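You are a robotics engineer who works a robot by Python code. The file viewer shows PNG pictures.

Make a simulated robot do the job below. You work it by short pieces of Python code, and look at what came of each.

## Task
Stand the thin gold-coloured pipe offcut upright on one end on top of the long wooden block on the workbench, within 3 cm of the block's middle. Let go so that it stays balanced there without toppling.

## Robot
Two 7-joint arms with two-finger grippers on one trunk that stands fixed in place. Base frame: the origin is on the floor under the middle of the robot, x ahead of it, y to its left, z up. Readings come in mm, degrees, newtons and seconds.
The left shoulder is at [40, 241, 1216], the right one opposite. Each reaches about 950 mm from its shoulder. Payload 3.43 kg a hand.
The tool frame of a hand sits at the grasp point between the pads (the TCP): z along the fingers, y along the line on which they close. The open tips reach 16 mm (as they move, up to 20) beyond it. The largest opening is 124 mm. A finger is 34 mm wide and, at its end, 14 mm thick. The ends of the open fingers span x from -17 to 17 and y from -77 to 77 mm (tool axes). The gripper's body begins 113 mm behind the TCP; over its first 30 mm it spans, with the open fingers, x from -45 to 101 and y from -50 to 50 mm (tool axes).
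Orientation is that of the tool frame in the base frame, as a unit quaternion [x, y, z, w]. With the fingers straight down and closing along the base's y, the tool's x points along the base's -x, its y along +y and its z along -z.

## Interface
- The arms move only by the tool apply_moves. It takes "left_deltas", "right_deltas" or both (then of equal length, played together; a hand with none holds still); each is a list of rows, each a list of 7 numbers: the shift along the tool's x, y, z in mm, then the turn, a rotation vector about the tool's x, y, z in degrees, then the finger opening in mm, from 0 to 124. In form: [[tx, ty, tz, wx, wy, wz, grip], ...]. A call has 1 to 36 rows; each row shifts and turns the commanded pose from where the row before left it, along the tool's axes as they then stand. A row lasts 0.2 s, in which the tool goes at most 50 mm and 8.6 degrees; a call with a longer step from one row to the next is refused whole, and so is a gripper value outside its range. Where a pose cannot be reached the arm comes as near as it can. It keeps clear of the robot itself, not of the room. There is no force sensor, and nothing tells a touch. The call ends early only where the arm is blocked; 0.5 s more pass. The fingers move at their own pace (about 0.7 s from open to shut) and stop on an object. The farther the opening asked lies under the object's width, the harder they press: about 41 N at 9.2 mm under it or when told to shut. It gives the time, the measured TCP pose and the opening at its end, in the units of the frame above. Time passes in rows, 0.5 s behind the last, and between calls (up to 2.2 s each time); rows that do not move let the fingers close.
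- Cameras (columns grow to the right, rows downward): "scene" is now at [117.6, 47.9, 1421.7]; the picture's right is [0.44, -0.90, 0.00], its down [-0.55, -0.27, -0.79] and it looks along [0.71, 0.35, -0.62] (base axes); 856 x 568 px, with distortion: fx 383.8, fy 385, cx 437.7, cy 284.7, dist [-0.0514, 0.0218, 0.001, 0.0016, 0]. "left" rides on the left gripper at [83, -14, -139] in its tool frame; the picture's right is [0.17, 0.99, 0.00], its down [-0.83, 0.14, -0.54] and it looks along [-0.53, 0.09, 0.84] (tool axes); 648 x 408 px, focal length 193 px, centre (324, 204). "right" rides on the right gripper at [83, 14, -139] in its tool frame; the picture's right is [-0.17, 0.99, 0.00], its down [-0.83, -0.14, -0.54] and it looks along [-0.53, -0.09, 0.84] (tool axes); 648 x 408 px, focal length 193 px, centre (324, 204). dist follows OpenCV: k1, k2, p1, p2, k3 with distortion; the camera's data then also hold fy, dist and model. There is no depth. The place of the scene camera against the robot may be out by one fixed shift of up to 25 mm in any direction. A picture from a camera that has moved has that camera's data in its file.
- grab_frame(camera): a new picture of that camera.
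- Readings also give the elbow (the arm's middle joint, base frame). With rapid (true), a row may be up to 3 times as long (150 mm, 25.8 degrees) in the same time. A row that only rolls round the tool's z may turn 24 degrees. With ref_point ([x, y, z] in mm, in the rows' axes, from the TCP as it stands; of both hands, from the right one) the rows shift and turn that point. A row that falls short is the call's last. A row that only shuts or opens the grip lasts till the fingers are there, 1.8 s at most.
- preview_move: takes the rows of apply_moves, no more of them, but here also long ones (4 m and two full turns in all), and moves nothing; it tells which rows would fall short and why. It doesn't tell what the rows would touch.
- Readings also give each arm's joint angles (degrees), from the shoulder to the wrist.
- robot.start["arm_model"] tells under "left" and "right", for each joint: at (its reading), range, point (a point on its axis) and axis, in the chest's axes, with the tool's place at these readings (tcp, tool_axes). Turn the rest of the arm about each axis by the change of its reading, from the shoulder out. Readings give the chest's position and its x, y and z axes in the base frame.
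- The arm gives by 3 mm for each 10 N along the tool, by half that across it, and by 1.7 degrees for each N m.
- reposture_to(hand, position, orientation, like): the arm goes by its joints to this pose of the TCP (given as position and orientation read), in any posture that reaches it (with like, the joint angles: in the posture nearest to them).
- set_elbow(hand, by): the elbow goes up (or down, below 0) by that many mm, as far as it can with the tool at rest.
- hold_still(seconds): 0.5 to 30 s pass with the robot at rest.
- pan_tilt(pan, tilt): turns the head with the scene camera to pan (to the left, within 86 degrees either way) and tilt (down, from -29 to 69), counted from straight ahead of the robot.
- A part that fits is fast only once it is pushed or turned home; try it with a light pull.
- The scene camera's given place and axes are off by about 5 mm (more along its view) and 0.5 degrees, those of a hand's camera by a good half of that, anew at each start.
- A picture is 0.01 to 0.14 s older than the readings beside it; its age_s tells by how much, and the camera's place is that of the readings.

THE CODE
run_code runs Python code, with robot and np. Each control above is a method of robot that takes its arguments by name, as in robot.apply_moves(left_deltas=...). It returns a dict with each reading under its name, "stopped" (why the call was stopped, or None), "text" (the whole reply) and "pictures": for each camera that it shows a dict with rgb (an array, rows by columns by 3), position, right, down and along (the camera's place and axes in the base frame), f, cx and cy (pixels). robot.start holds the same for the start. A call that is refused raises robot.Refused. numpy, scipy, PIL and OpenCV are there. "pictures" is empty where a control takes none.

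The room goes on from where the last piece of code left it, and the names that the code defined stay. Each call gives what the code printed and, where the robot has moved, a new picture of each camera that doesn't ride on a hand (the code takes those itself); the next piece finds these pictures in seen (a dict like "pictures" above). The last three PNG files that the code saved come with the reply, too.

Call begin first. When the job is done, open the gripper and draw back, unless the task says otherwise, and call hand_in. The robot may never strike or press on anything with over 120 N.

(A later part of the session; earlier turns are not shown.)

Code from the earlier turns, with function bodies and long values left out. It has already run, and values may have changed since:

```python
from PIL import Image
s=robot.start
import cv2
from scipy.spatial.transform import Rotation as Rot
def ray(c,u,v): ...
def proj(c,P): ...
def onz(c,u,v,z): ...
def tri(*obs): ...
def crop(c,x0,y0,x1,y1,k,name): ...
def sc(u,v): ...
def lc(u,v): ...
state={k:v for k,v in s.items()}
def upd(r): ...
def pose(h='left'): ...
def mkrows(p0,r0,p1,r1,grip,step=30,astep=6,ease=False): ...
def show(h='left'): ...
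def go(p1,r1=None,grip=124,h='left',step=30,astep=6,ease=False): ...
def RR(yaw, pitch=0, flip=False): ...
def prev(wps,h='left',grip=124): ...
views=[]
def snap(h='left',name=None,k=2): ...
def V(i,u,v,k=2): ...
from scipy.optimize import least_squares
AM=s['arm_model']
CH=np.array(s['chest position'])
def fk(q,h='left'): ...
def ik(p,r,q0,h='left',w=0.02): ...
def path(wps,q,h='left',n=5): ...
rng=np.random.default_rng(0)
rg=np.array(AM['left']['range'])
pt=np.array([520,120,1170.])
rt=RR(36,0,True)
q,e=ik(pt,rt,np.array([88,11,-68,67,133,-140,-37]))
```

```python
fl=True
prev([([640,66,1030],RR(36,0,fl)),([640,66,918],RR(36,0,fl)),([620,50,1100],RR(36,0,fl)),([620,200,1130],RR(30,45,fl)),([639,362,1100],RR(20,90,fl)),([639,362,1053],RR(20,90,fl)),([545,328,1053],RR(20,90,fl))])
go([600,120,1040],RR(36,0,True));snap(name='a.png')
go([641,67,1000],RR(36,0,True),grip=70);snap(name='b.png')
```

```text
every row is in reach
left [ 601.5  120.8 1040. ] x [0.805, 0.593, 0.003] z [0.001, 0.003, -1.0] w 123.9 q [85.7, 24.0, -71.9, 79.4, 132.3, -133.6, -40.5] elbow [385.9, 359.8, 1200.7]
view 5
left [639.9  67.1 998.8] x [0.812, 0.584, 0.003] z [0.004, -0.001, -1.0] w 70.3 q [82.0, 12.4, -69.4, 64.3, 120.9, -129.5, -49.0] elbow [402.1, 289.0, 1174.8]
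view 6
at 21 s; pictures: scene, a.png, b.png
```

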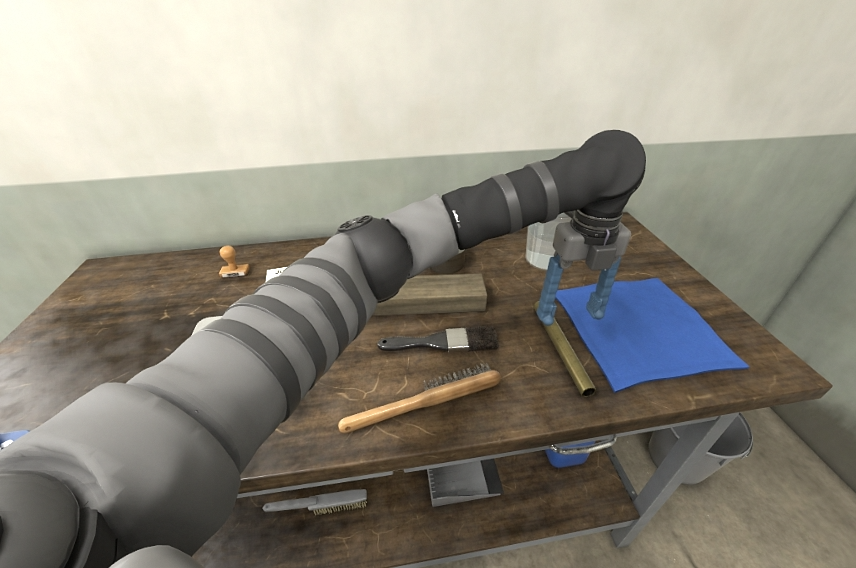

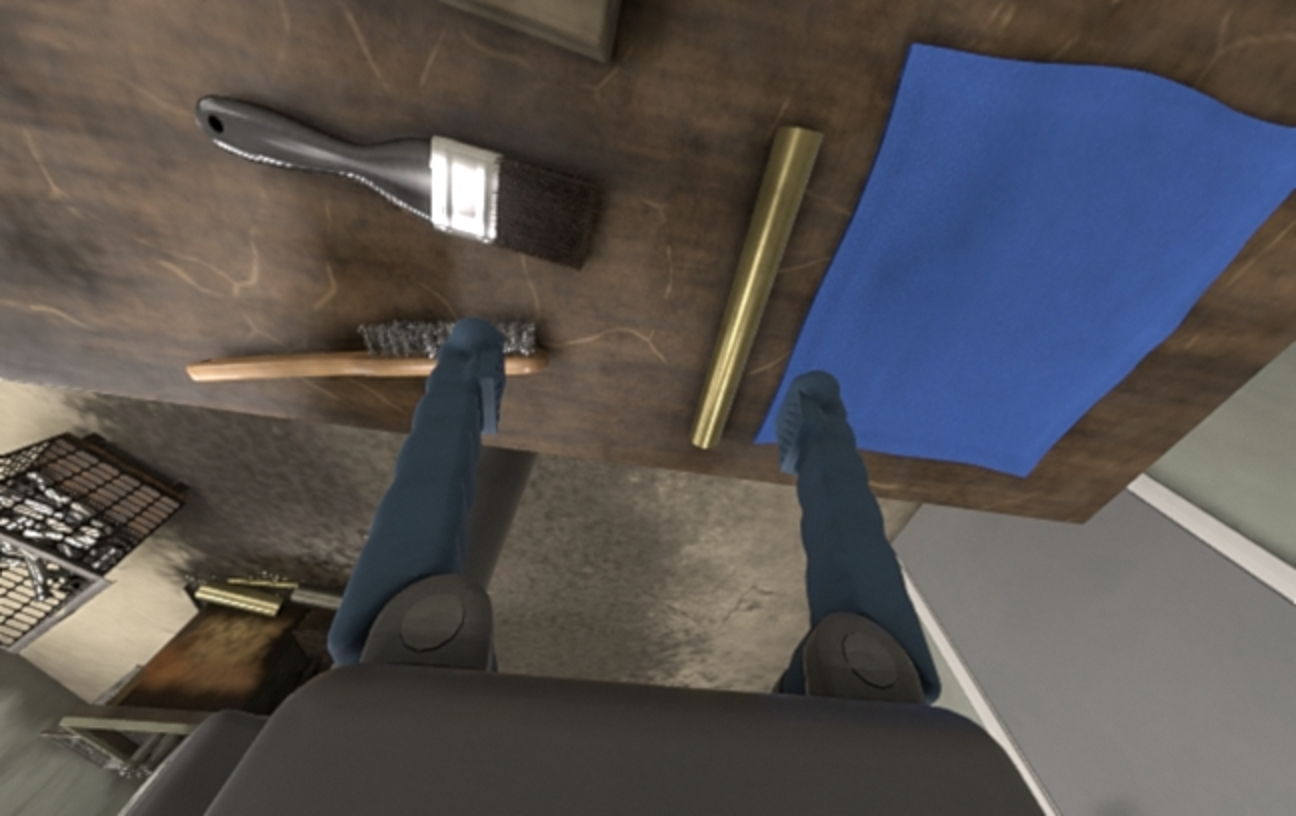

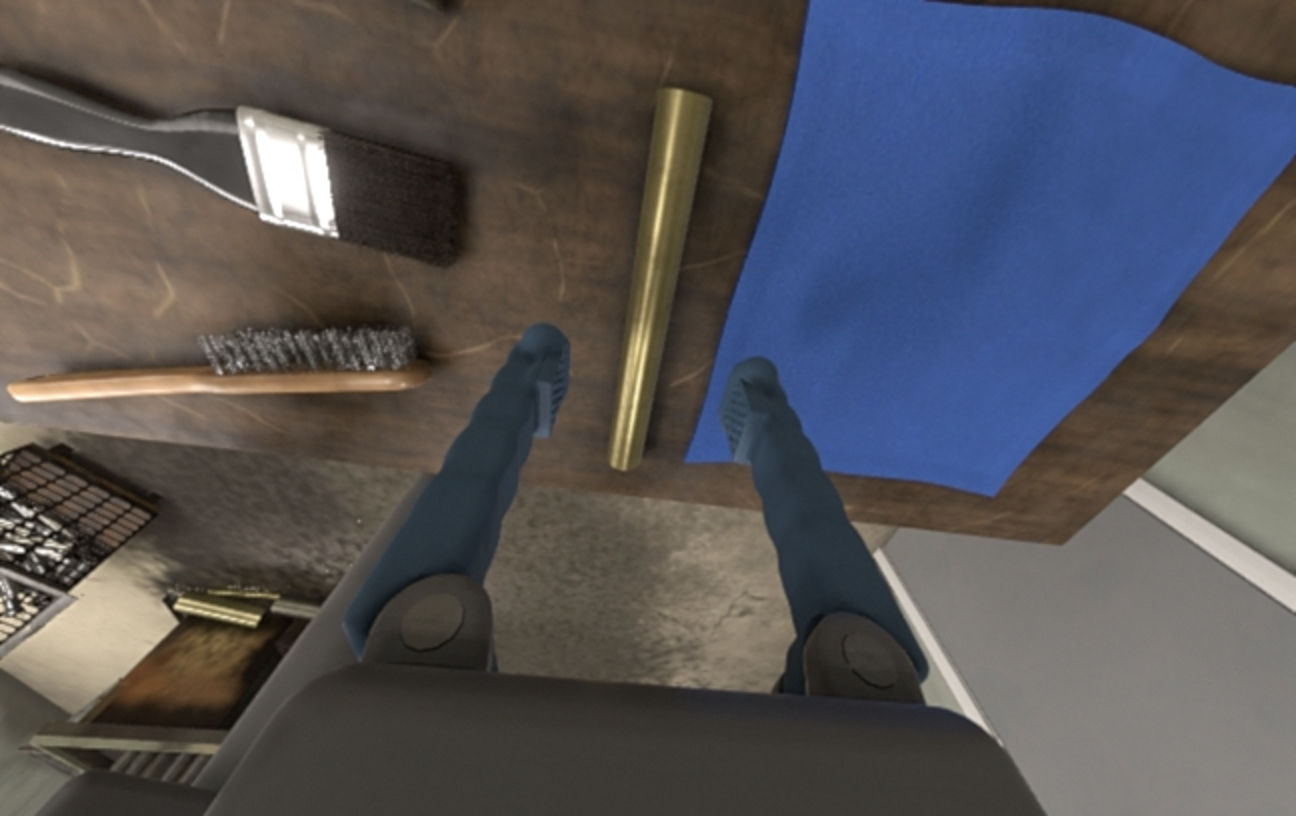

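```python
obs={
'hole':[(0,664,399),(1,767,230),(2,951,436),(3,833,144),(4,819,108),(5,215,123)],
'cfar':[(0,382,497),(1,326,322),(2,595,486),(3,316,269),(4,404,379),(5,912,43)],
'cnear':[(0,232,283),(2,590,231),(5,755,443),(6,685,462)],
'cnear2':[(2,236,213),(5,1026,477),(6,993,497)],
'tcorner':[(2,26,108),(5,1084,523),(6,1063,545)],
'pnear':[(0,274,283),(2,650,240),(5,704,443),(6,624,463)],
'pfar':[(1,353,273),(2,637,462),(3,346,206),(4,413,322),(5,801,130),(6,685,94)],
'b1':[(0,480,487),(1,485,309),(2,741,492),(3,497,242),(4,535,312)],
'b2':[(0,724,482),(1,818,364),(2,978,523),(3,888,310),(4,931,248)],
'b3':[(0,496,529),(2,725,541),(4,563,399)],
'b4':[(0,721,526),(2,941,565),(4,910,350)],
'card1':[(1,951,457),(2,1051,565),(3,1020,430),(4,1146,321)],
'card2':[(2,937,602),(3,868,493),(4,969,436)],
}
def corr(c,x):
    M=np.stack([c['right'],c['down'],c['along']],1)
    M2=M@Rot.from_rotvec(np.radians(x[3:6])).as_matrix()
    d=dict(c);d['position']=c['position']+M@x[:3];d['right'],d['down'],d['along']=M2.T;return d
names=list(obs)
P0=np.array([tri(*[V(*o) for o in obs[n]])[0] for n in names])
def f(x):
    cs=[corr(c,x) for c in views];P=x[6:].reshape(-1,3);out=[x[:3]/3*.7,x[3:6]/.35*.7]
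    for n,p in zip(names,P):
        for i,u,v in obs[n]: out.append(proj(cs[i],p)[0]-[u/2-.5,v/2-.5])
    return np.concatenate(out)
o=least_squares(f,np.r_[np.zeros(6),P0.ravel()],loss='soft_l1',diff_step=None)
XL=o.x[:6];print(XL,np.std(o.fun))
PT=dict(zip(names,o.x[6:].reshape(-1,3)))
for n,p in zip(names,P0): print(n,PT[n],p)
d=PT['pfar']-PT['pnear'];print(np.linalg.norm(d),np.degrees(np.arctan2(d[1],d[0])),(PT['pfar']+PT['pnear'])/2)
print('block',sum(PT[k] for k in['b1','b2','b3','b4'])/4)
c=corr(views[6],XL)
for a,b in [((657,92),(712,98)),((609,461),(641,464))]:
    A=onz(c,a[0]/2-.5,a[1]/2-.5,913);B=onz(c,b[0]/2-.5,b[1]/2-.5,913);print((A+B)/2,np.linalg.norm(A-B))
p,r=pose()
print(proj(c,[p,p+r.apply([0,35,0]),p+r.apply([0,-35,0])])*2+1)
```

```text
[ 1.52  0.75  0.91 -0.13 -0.25  0.05] 0.505823559112739
hole [500.51 362.85 911.83] [498.82 362.21 910.56]
cfar [795.4  122.51 904.65] [795.31 122.35 903.67]
cnear [579.9  -35.19 904.  ] [579.92 -36.44 901.45]
cnear2 [ 738.74 -247.94  903.89] [ 741.02 -250.83  901.17]
tcorner [ 764.18 -377.9   893.87] [ 767.28 -382.    891.29]
pnear [553.39   4.65 916.01] [553.14   3.94 913.7 ]
pfar [730.5  132.64 914.04] [730.48 132.72 913.2 ]
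b1 [676.83 228.8  940.25] [675.75 228.01 940.48]
b2 [543.4  462.28 942.82] [541.48 460.75 943.34]
b3 [738.84 265.74 943.96] [737.05 265.02 943.19]
b4 [606.02 499.86 942.64] [603.76 498.75 942.9 ]
card1 [523.87 703.93 895.98] [520.91 702.43 897.04]
card2 [667.07 650.44 904.31] [664.47 649.95 904.58]
218.52215699698658 35.855984070454305 [641.94  68.65 915.02]
block [641.27 364.17 942.42]
[729.61 132.53 913.  ] 25.24030942363407
[551.36   2.6  913.  ] 24.386452496899075
[[646.27 398.63]
 [726.92 410.13]
 [562.64 386.71]]
at 21 s; pictures: none, as the robot has not moved
```

```python
go([641.3,68.2,955],RR(36,0,True),grip=54,step=15);c=corr(snap(),XL)
def draw(c,segs,name,k=2,box=None):
    im=cv2.resize(c['rgb'],None,fx=k,fy=k,interpolation=cv2.INTER_CUBIC)
    for sg in segs:
        uv=(proj(c,np.array(sg,float))+.5)*k
        cv2.polylines(im,[(uv*16).astype(np.int32)],False,(255,0,0),1,cv2.LINE_AA,4)
    if box: im=im[box[1]*k:box[3]*k,box[0]*k:box[2]*k]
    Image.fromarray(im).save(name)
p,r=pose()
pp=np.array([p[0],p[1],914])
draw(c,[[pp+r.apply([-110,y,0]),pp+r.apply([110,y,0])] for y in(-12,12)],'a.png',3,(180,0,480,340))
```

```text
left [643.3  67.9 956.9] x [0.807, 0.591, -0.009] z [-0.006, -0.006, -1.0] w 53.4 q [77.8, 12.0, -68.8, 63.0, 115.3, -125.6, -52.5] elbow [396.9, 289.0, 1150.6]
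view 7
at 22 s; pictures: scene, a.png
```

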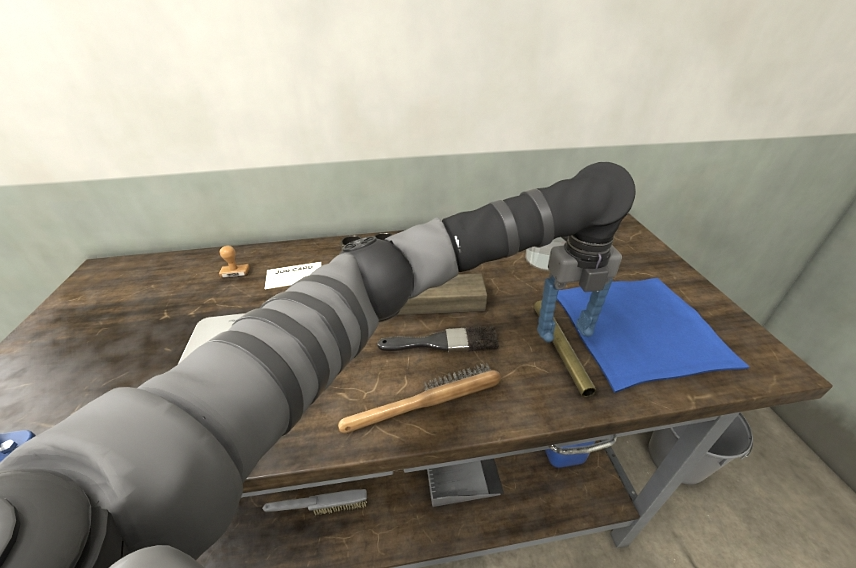

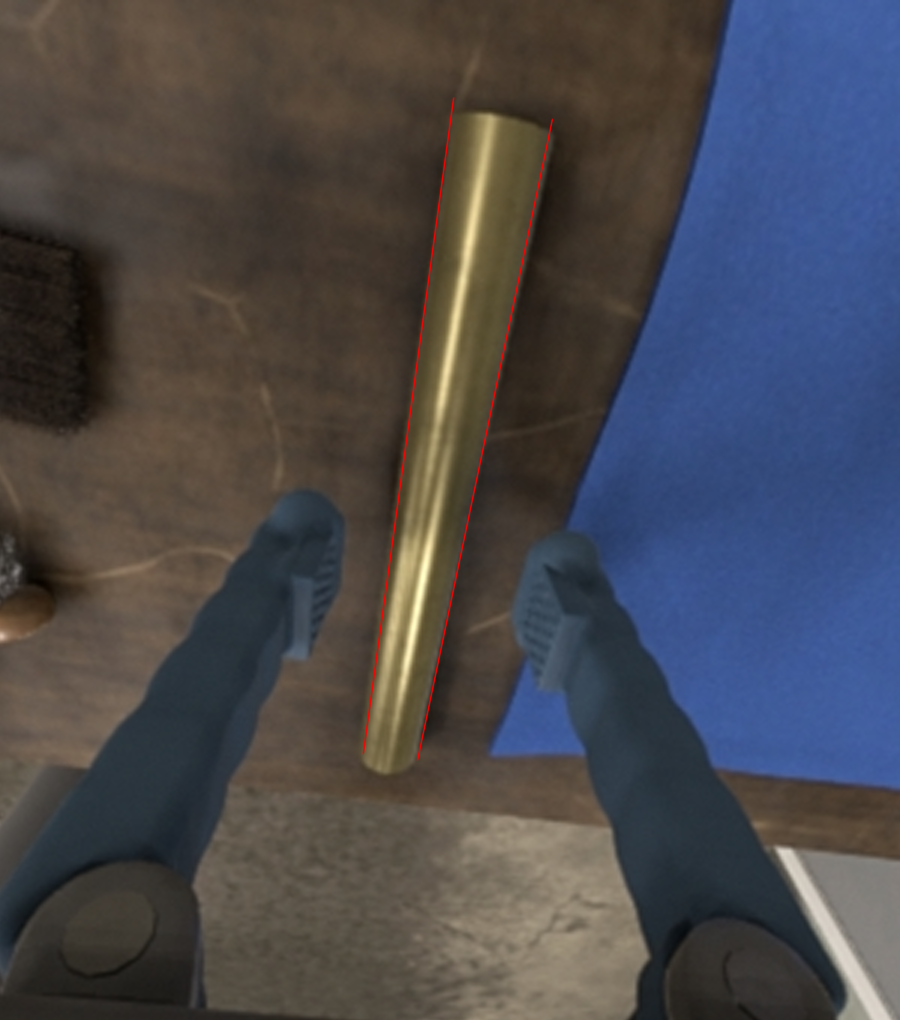

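```python
go([642,68,923.5],RR(36,0,True),grip=50,step=10,ease=True);c=corr(snap(),XL)
p,r=pose()
pp=np.array([p[0],p[1],914])
draw(c,[[pp+r.apply([-110,y,0]),pp+r.apply([110,y,0])] for y in(-12,12)],'a.png',3,(180,0,480,340))
crop(robot.grab_frame(camera='scene')['pictures']['scene'],490,260,650,410,6,'b.png')
```

```text
left [641.1  67.6 922.8] x [0.806, 0.591, -0.001] z [0.001, -0.002, -1.0] w 49.3 q [74.6, 12.1, -68.7, 63.4, 110.4, -122.2, -54.8] elbow [395.1, 291.0, 1127.1]
view 8
at 24 s; pictures: scene, a.png, b.png
```

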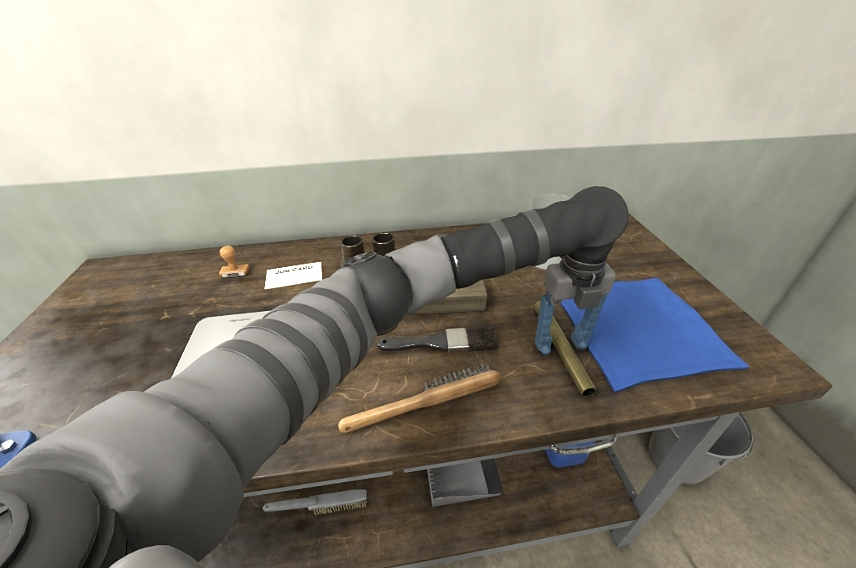

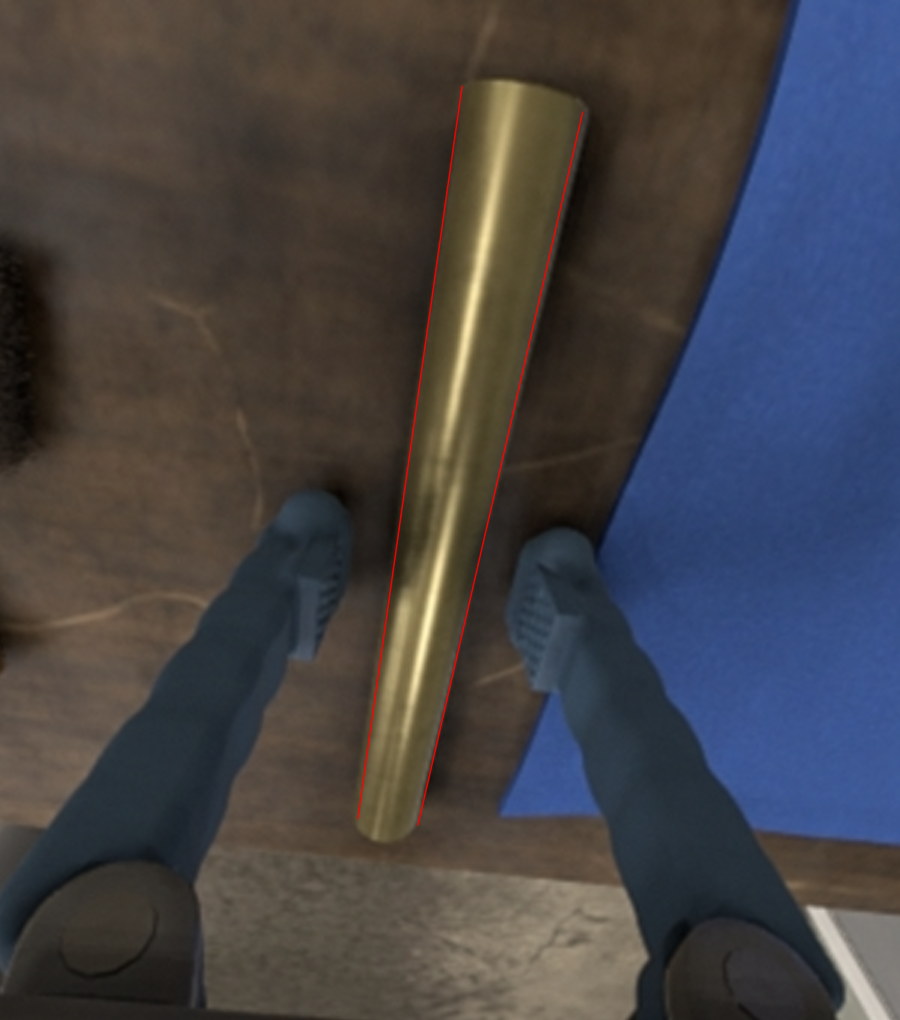

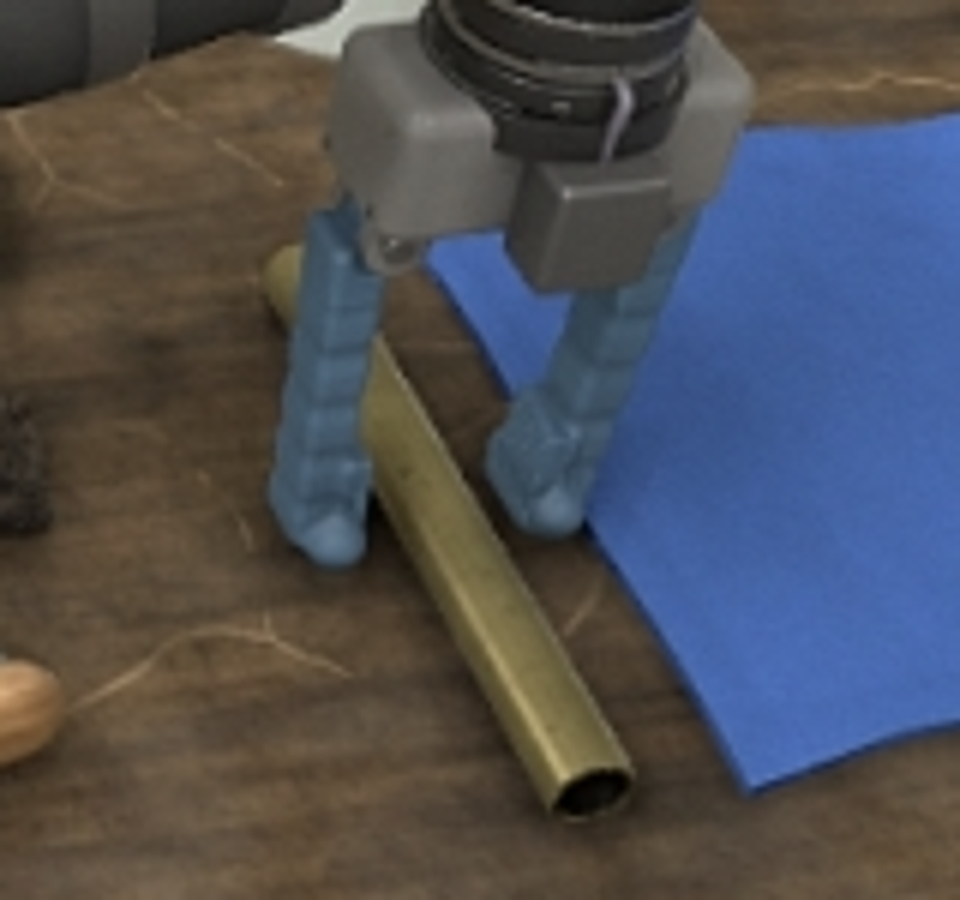

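```python
def grip(seq,h='left'):
    r=upd(robot.apply_moves(**{h+'_deltas':[[0,0,0,0,0,0,float(g)] for g in seq]}));show(h);return r
grip([42,36,31,27,23,19,15,10,10,10]);c=corr(snap(),XL)
p,r=pose();pg,rg_=p,r
pp=np.array([p[0],p[1],914])
draw(c,[[pp+r.apply([-110,y,0]),pp+r.apply([110,y,0])] for y in(-12,12)],'a.png',3,(180,0,480,340))
crop(robot.grab_frame(camera='scene')['pictures']['scene'],490,260,650,410,6,'b.png')
```

```text
left [640.9  67.1 922.7] x [0.812, 0.584, -0.0] z [-0.004, 0.005, -1.0] w 24.5 q [74.7, 11.8, -68.9, 62.9, 110.7, -122.7, -55.1] elbow [392.6, 287.2, 1128.9]
view 9
at 28 s; pictures: scene, a.png, b.png
```

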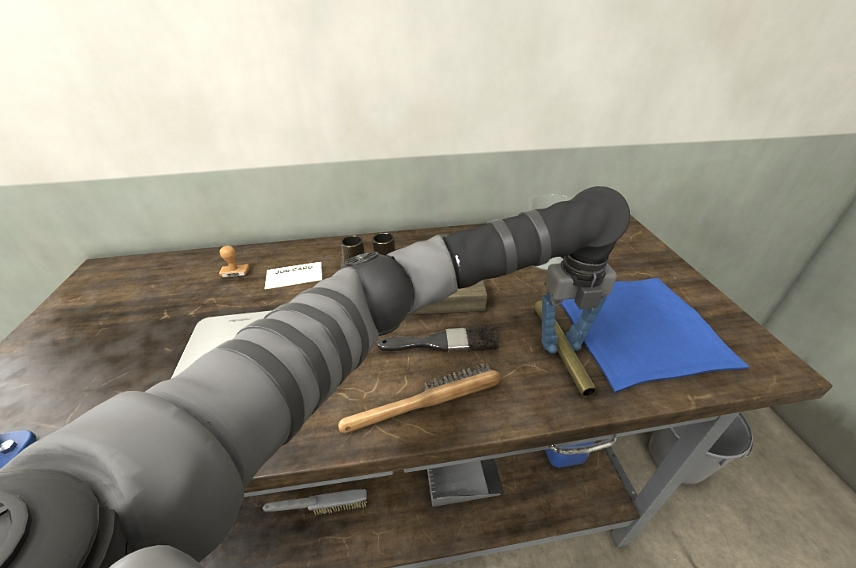

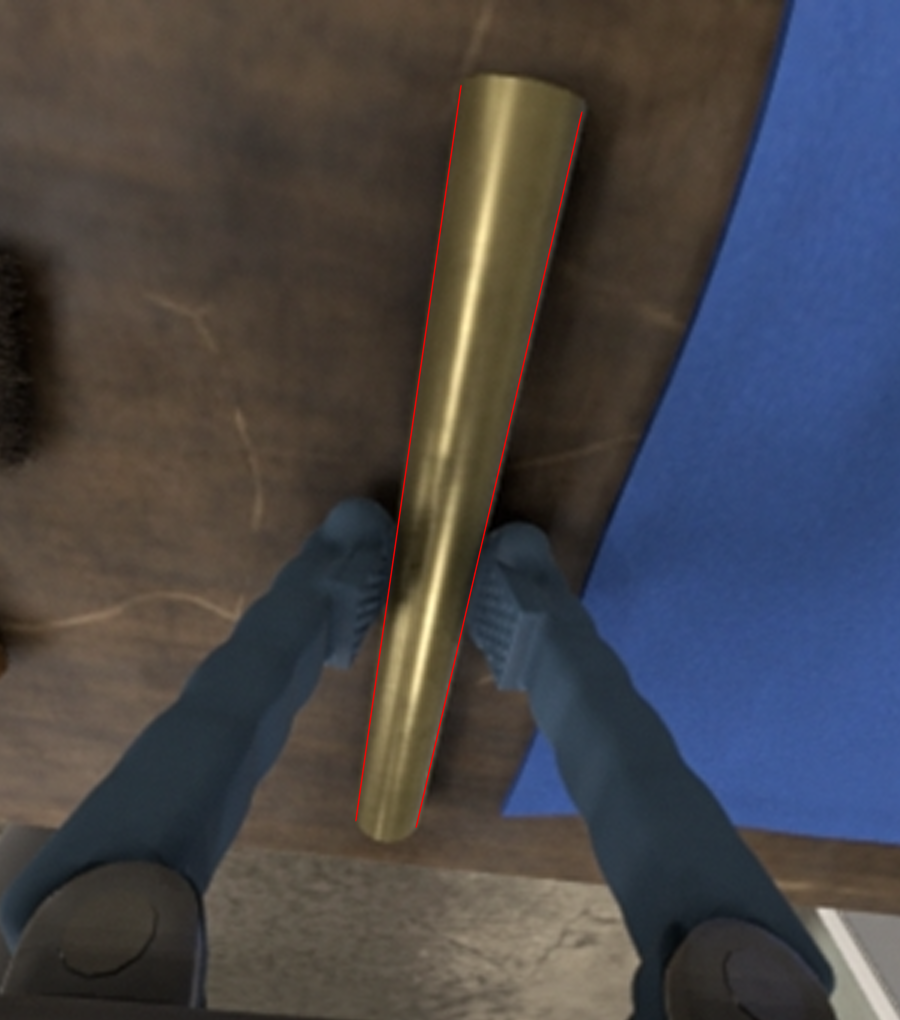

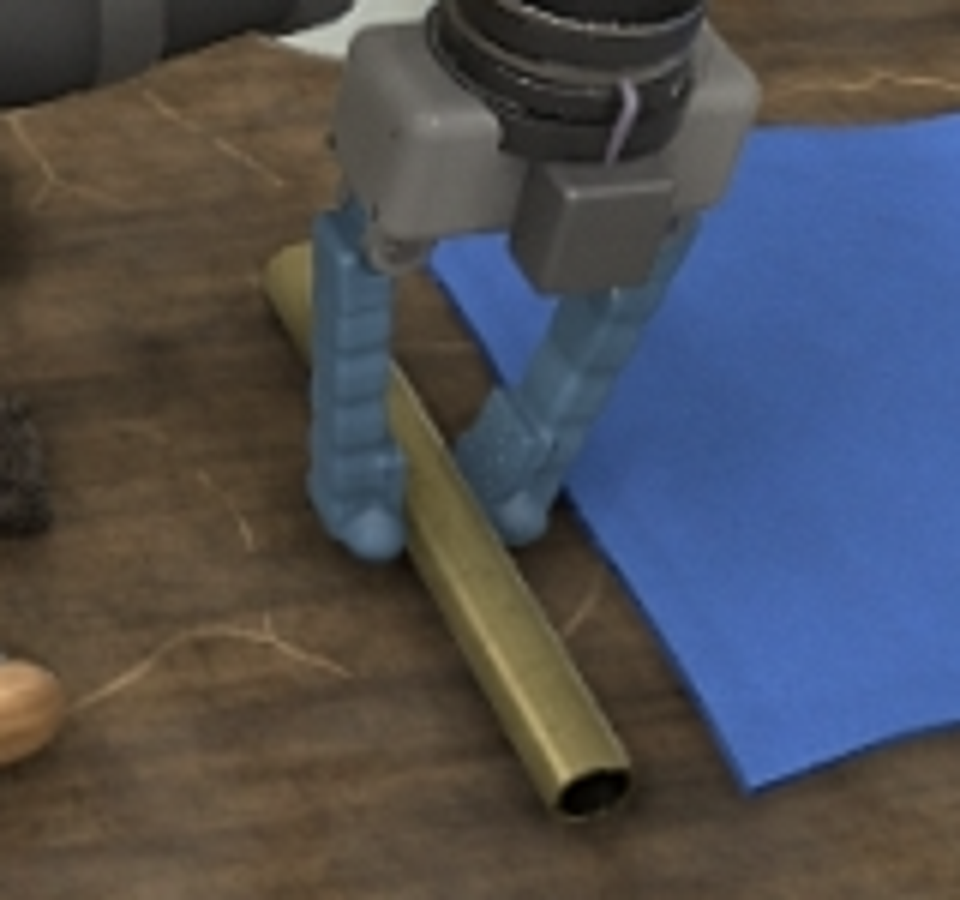

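```python
G=10
go(pg+[0,0,25],rg_,grip=G,step=8,ease=True);c=corr(snap(),XL)
def outline(c,name,z=9,k=3):
    p,r=c['pose']
    draw(c,[[p+r.apply([-110,y,z]),p+r.apply([110,y,z])] for y in(-12.5,12.5)],name,k,(180,0,480,340))
outline(c,'a.png')
go([615,60,1080],RR(36,0,True),grip=G,step=20,ease=True);c=corr(snap(),XL)
outline(c,'b.png')
```

```text
left [641.3  67.7 949.6] x [0.812, 0.584, 0.002] z [-0.002, 0.006, -1.0] w 24.5 q [77.1, 12.0, -69.1, 63.6, 114.2, -125.2, -52.8] elbow [397.3, 289.5, 1145.2]
view 10
left [ 614.    60.7 1078.2] x [0.807, 0.591, 0.003] z [0.004, -0.001, -1.0] w 24.5 q [91.3, 14.4, -73.5, 69.2, 135.0, -134.4, -39.5] elbow [404.4, 305.1, 1230.9]
view 11
at 33 s; pictures: scene, a.png, b.png
```

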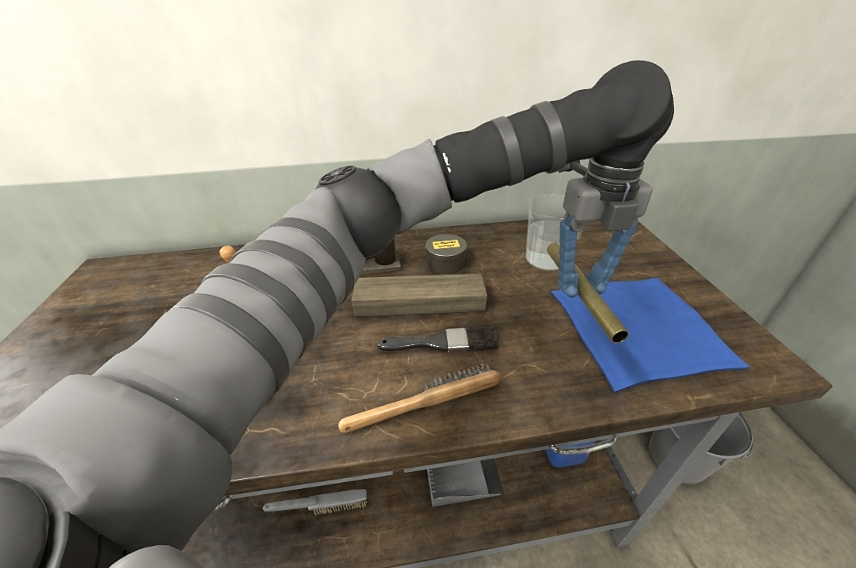

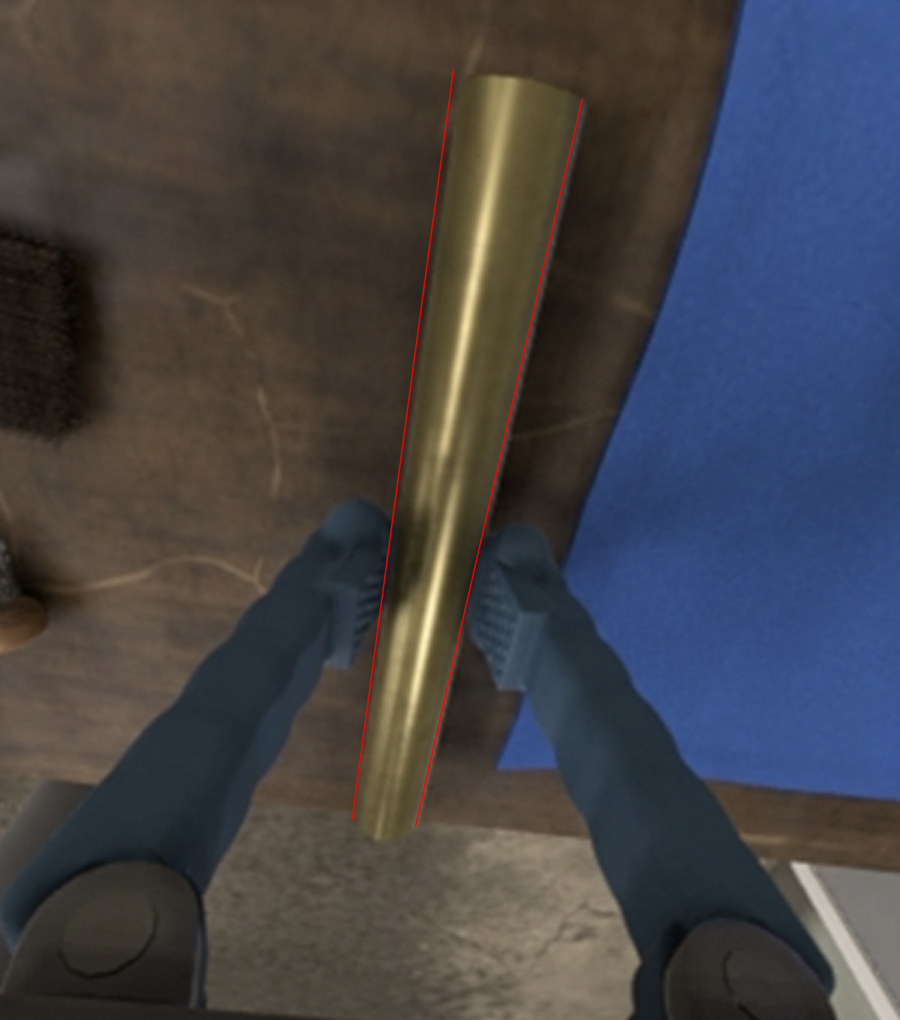

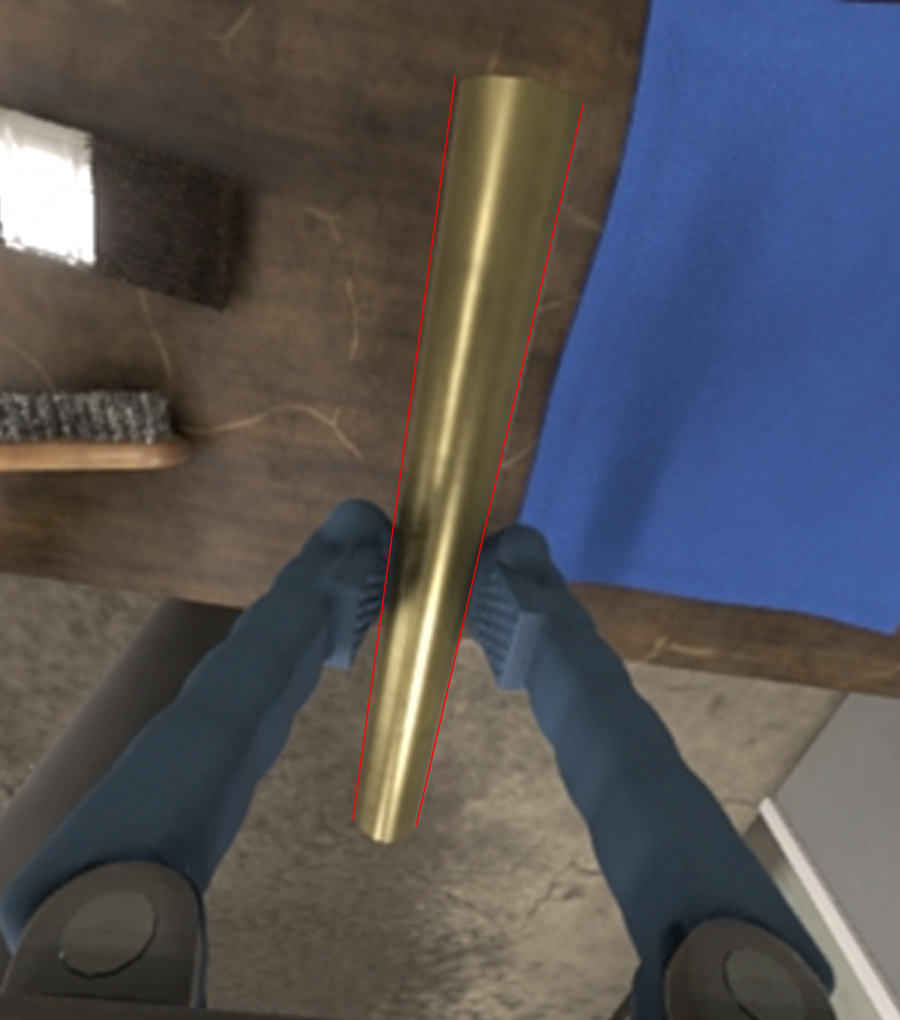

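```python
prev([([620,200,1130],RR(30,45,fl)),([632,361,1110],RR(15,90,fl)),([632,361,1050],RR(15,90,fl)),([535,335,1050],RR(15,90,fl))],grip=G)
go([620,200,1130],RR(30,45,True),grip=G,step=25,astep=5,ease=True)
go([632,361,1110],RR(15,90,True),grip=G,step=25,astep=5,ease=True);c=corr(snap(name='b.png'),XL)
outline(c,'a.png')
```

```text
every row is in reach
left [ 620.7  199.5 1130.4] x [0.615, 0.354, 0.705] z [0.61, 0.353, -0.709] w 24.5 q [91.1, 33.7, -76.9, 108.7, 104.8, -142.1, -32.4] elbow [359.1, 418.3, 1228.6]
left [ 633.   360.3 1108.7] x [0.003, -0.002, 1.0] z [0.967, 0.255, -0.002] w 24.5 q [70.4, 67.0, -86.5, 125.9, 9.4, -88.8, -56.5] elbow [202.2, 564.5, 1160.3]
view 12
at 40 s; pictures: scene, b.png, a.png
```

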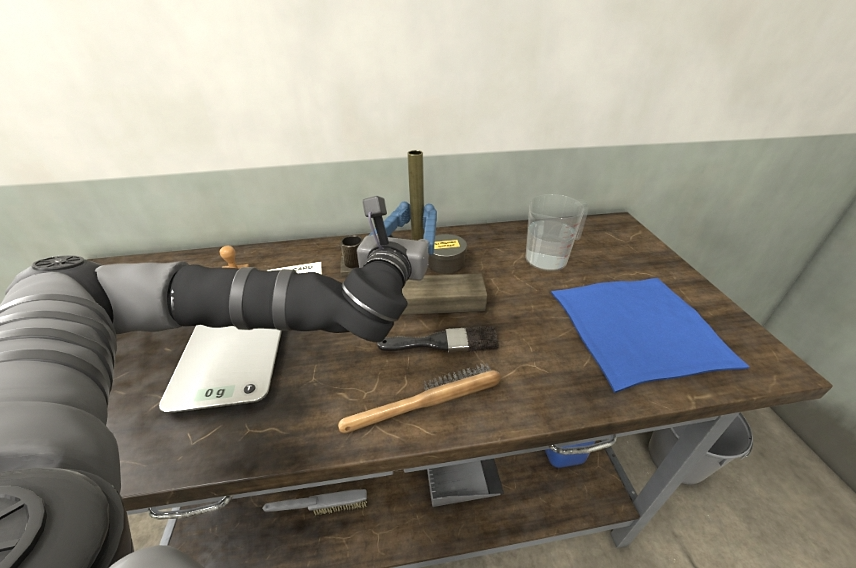

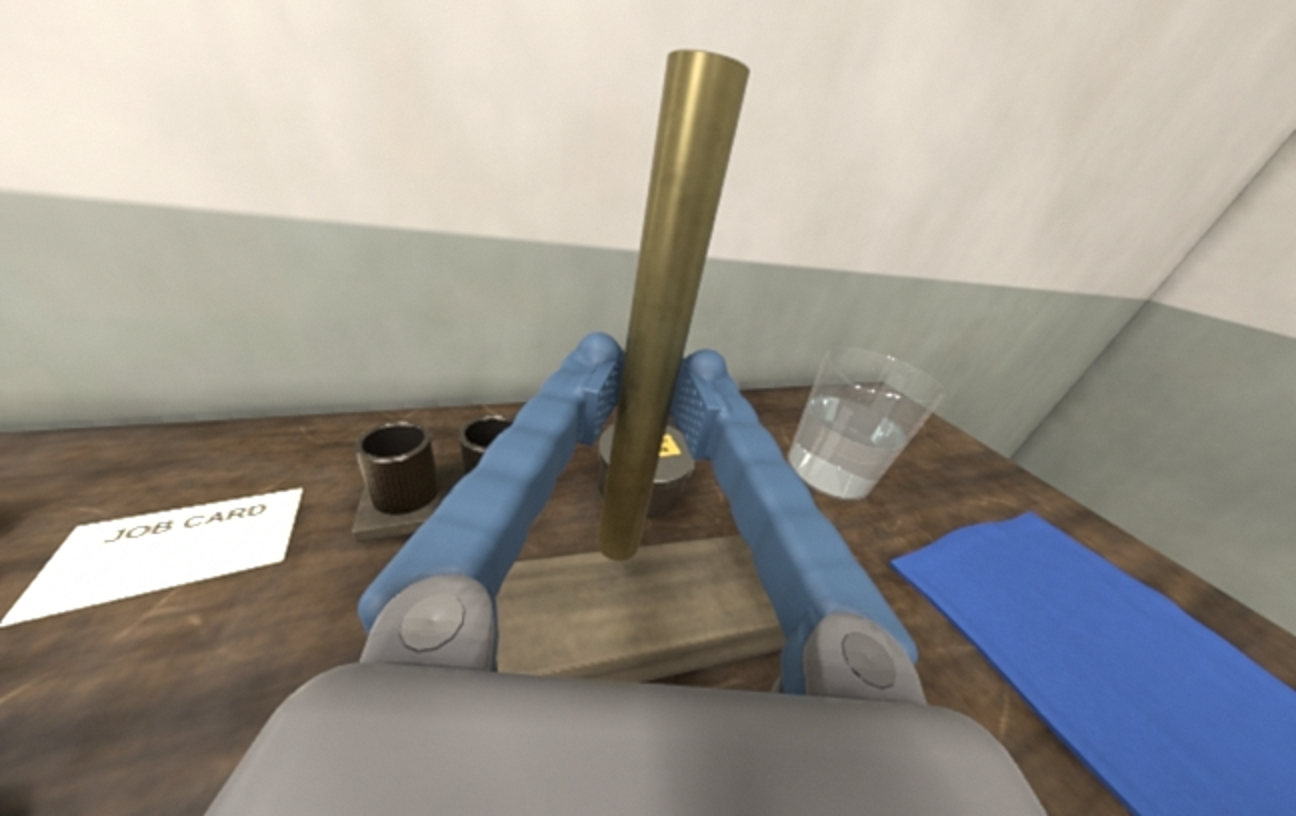

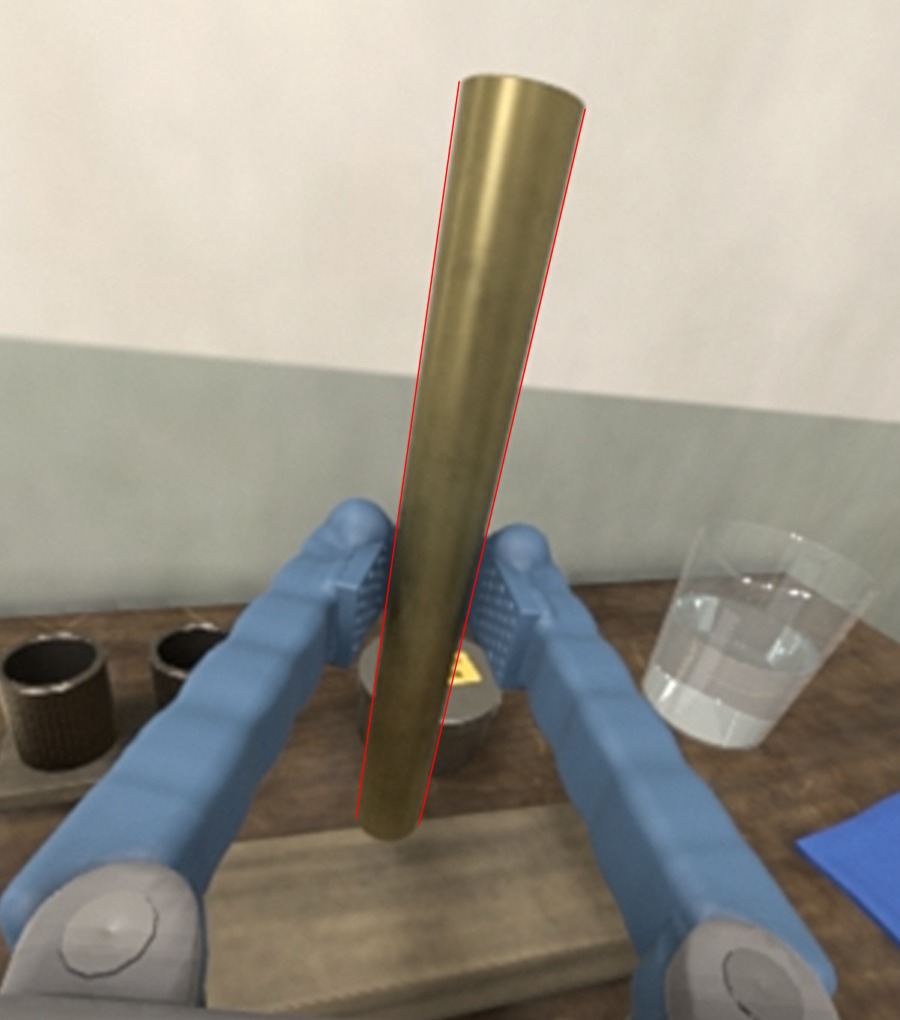

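```python
wp=[([480,-250,1130],RR(45,25)),([570,20,1080],RR(75,55)),([603,160,1025],RR(80,60))]
prev(wp,h='right')
path(wp,np.array(state['right_joint angles']),h='right')
c=corr(views[12],XL)
print('jug',tri((c,830/2,478/2),(corr(views[3],XL),330/2,398/2)))
```

```text
right hand would fall short: row 1, 2, 3 (row 1: the arm would meet the robot's body; short by 41.0 mm and 7.0 degrees; another posture of the arm reaches the last pose)
[ 480. -250. 1130.] [154. -21. 145. 120.  46.  75.  48.] 85.3 elbow [ 213. -127. 1518.]
[ 570.   20. 1080.] [118. -21. 145.  79.  58. 119.  14.] 109.8 elbow [ 359. -127. 1357.]
[ 603.  160. 1025.] [ 85. -19. 141.   4.  70.  91.  70.] 124.8 elbow [ 389. -138. 1163.]
jug (array([925.53, 157.36, 889.71]), array([1.71, 1.71]))
at 40 s; pictures: scene
```

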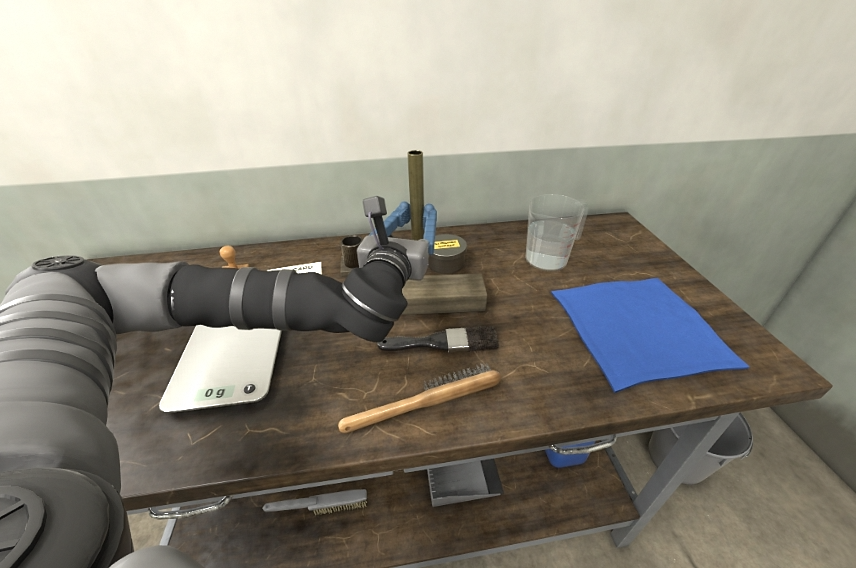

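```python
for name,p,r in [('side',[603,160,1025],RR(80,60)),('mid',[520,-250,1150],RR(60,45))]:
    print(name)
    for i in range(16):
        q,e=ik(np.array(p),r,rng.uniform(rg[:,0],rg[:,1]),h='right',w=0.003)
        if e<2: print(q.round(0),fk(q,'right')[2][3].round(0))
```

```text
side
[ 106.   12. -126.   83. -162.  -20.  -86.] [ 394. -293. 1297.]
[ 86.  19. -95.  83. 126. -32. -28.] [ 395. -333. 1189.]
[ 111.    8. -135.   83. -133.  -24. -106.] [ 389. -268. 1327.]
[ 74.  19. -77.  83. -93.  46. 140.] [ 385. -329. 1124.]
[  96.   17. -110.   83.  -41.   23.  121.] [ 398. -322. 1242.]
[ 106.   12. -126.   83. -162.  -20.  -86.] [ 394. -293. 1297.]
[ 115.    4. -142.   83. -116.  -29. -114.] [ 383. -245. 1347.]
[  41.  -17.  -11.   83.   80. -110.  -11.] [ 292. -127.  973.]
[  41.  -16.  -12.   83.   81. -109.  -11.] [ 294. -132.  973.]
[  94.   18. -107.   83.  -49.   24.  126.] [ 397. -325. 1229.]
mid
[  51.   55.  -17.  113.  130. -109.   21.] [ 225. -538. 1101.]
[145. -14. 138. 113.  50.  98.  17.] [ 264. -170. 1497.]
[138. -21. 129. 113.  49. 112.   9.] [ 289. -133. 1462.]
[ 70.  70. -48. 113. -98.  85. 138.] [ 186. -577. 1185.]
[-31. 114.  37. 113. 148. -53. -21.] [ 146. -570. 1341.]
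[  50.   54.  -15.  113.  131. -111.   22.] [ 230. -532. 1094.]
[138. -21. 129. 113.  49. 112.   9.] [ 289. -133. 1462.]
[ -16.  140.    2.  113. -162.  -40.  -71.] [ 147. -475. 1478.]
[ 116.   74. -102.  113.  -79.   67.  137.] [ 161. -585. 1266.]
[-21. 123.  20. 113. -42.  45. 120.] [ 141. -544. 1397.]
[  52.   57.  -19.  113.  130. -106.   19.] [ 221. -543. 1109.]
at 40 s; pictures: none, as the robot has not moved
```

```python
B=sum(PT[k] for k in['b1','b2','b3','b4'])/4
YAW=-4
rt=RR(YAW,90,True);tz=rt.apply([0,0,1])
tgt=lambda z: np.array([B[0],B[1],z])-9*tz
wp=[(tgt(1100),rt),(tgt(1052),rt),(tgt(1052)-100*tz,rt)]
prev(wp,grip=G);path(wp,np.array(state['left_joint angles']))
```

```text
every row is in reach
[ 632.3  364.8 1100. ] [ 72.  78. -90. 122. -14. -51. -58.] 0.0 elbow [ 142.  593. 1181.]
[ 632.3  364.8 1052. ] [ 66.  76. -92. 119. -23. -53. -50.] 0.0 elbow [ 151.  588. 1165.]
[ 532.54  371.77 1052.  ] [ 61.  88. -95. 134. -29. -60. -44.] 0.0 elbow [  76.  606. 1192.]
at 40 s; pictures: scene
```

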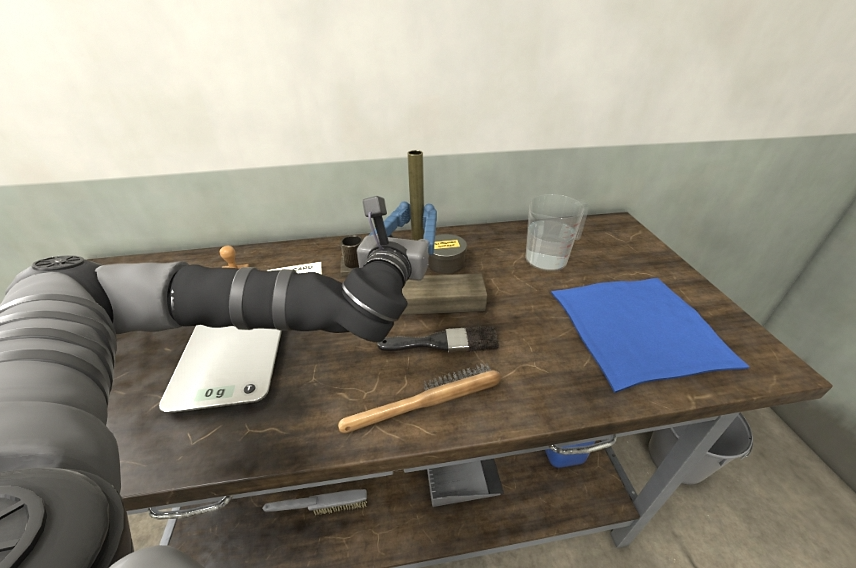

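```python
go(tgt(1100),rt,grip=G,step=15,astep=4,ease=True)
cA=corr(snap(),XL);sA=robot.grab_frame(camera='scene')['pictures']['scene']
go(tgt(1068),rt,grip=G,step=8,astep=4,ease=True)
c=corr(snap(),XL);sB=robot.grab_frame(camera='scene')['pictures']['scene']
def cross(P,d=8): return [[P+[d,0,0],P-[d,0,0]],[P+[0,d,0],P-[0,d,0]]]
blk=[[PT[k]*[1,1,0]+[0,0,942.5] for k in['b1','b2','b4','b3','b1']]]
draw(c,blk+cross(B),'a.png',4,(200,150,450,350))
crop(sB,335,150,505,330,6,'b.png')
```

```text
left [ 631.3  365.4 1101.6] x [-0.007, -0.001, 1.0] z [0.998, -0.069, 0.007] w 24.5 q [71.0, 77.8, -89.6, 122.6, -14.1, -51.4, -57.4] elbow [141.5, 594.0, 1180.8]
view 13
left [ 632.1  365.6 1066.8] x [0.001, 0.001, 1.0] z [0.998, -0.066, -0.001] w 24.5 q [67.1, 76.2, -90.1, 120.4, -19.4, -52.6, -52.7] elbow [147.7, 590.6, 1172.8]
view 14
at 44 s; pictures: scene, a.png, b.png
```

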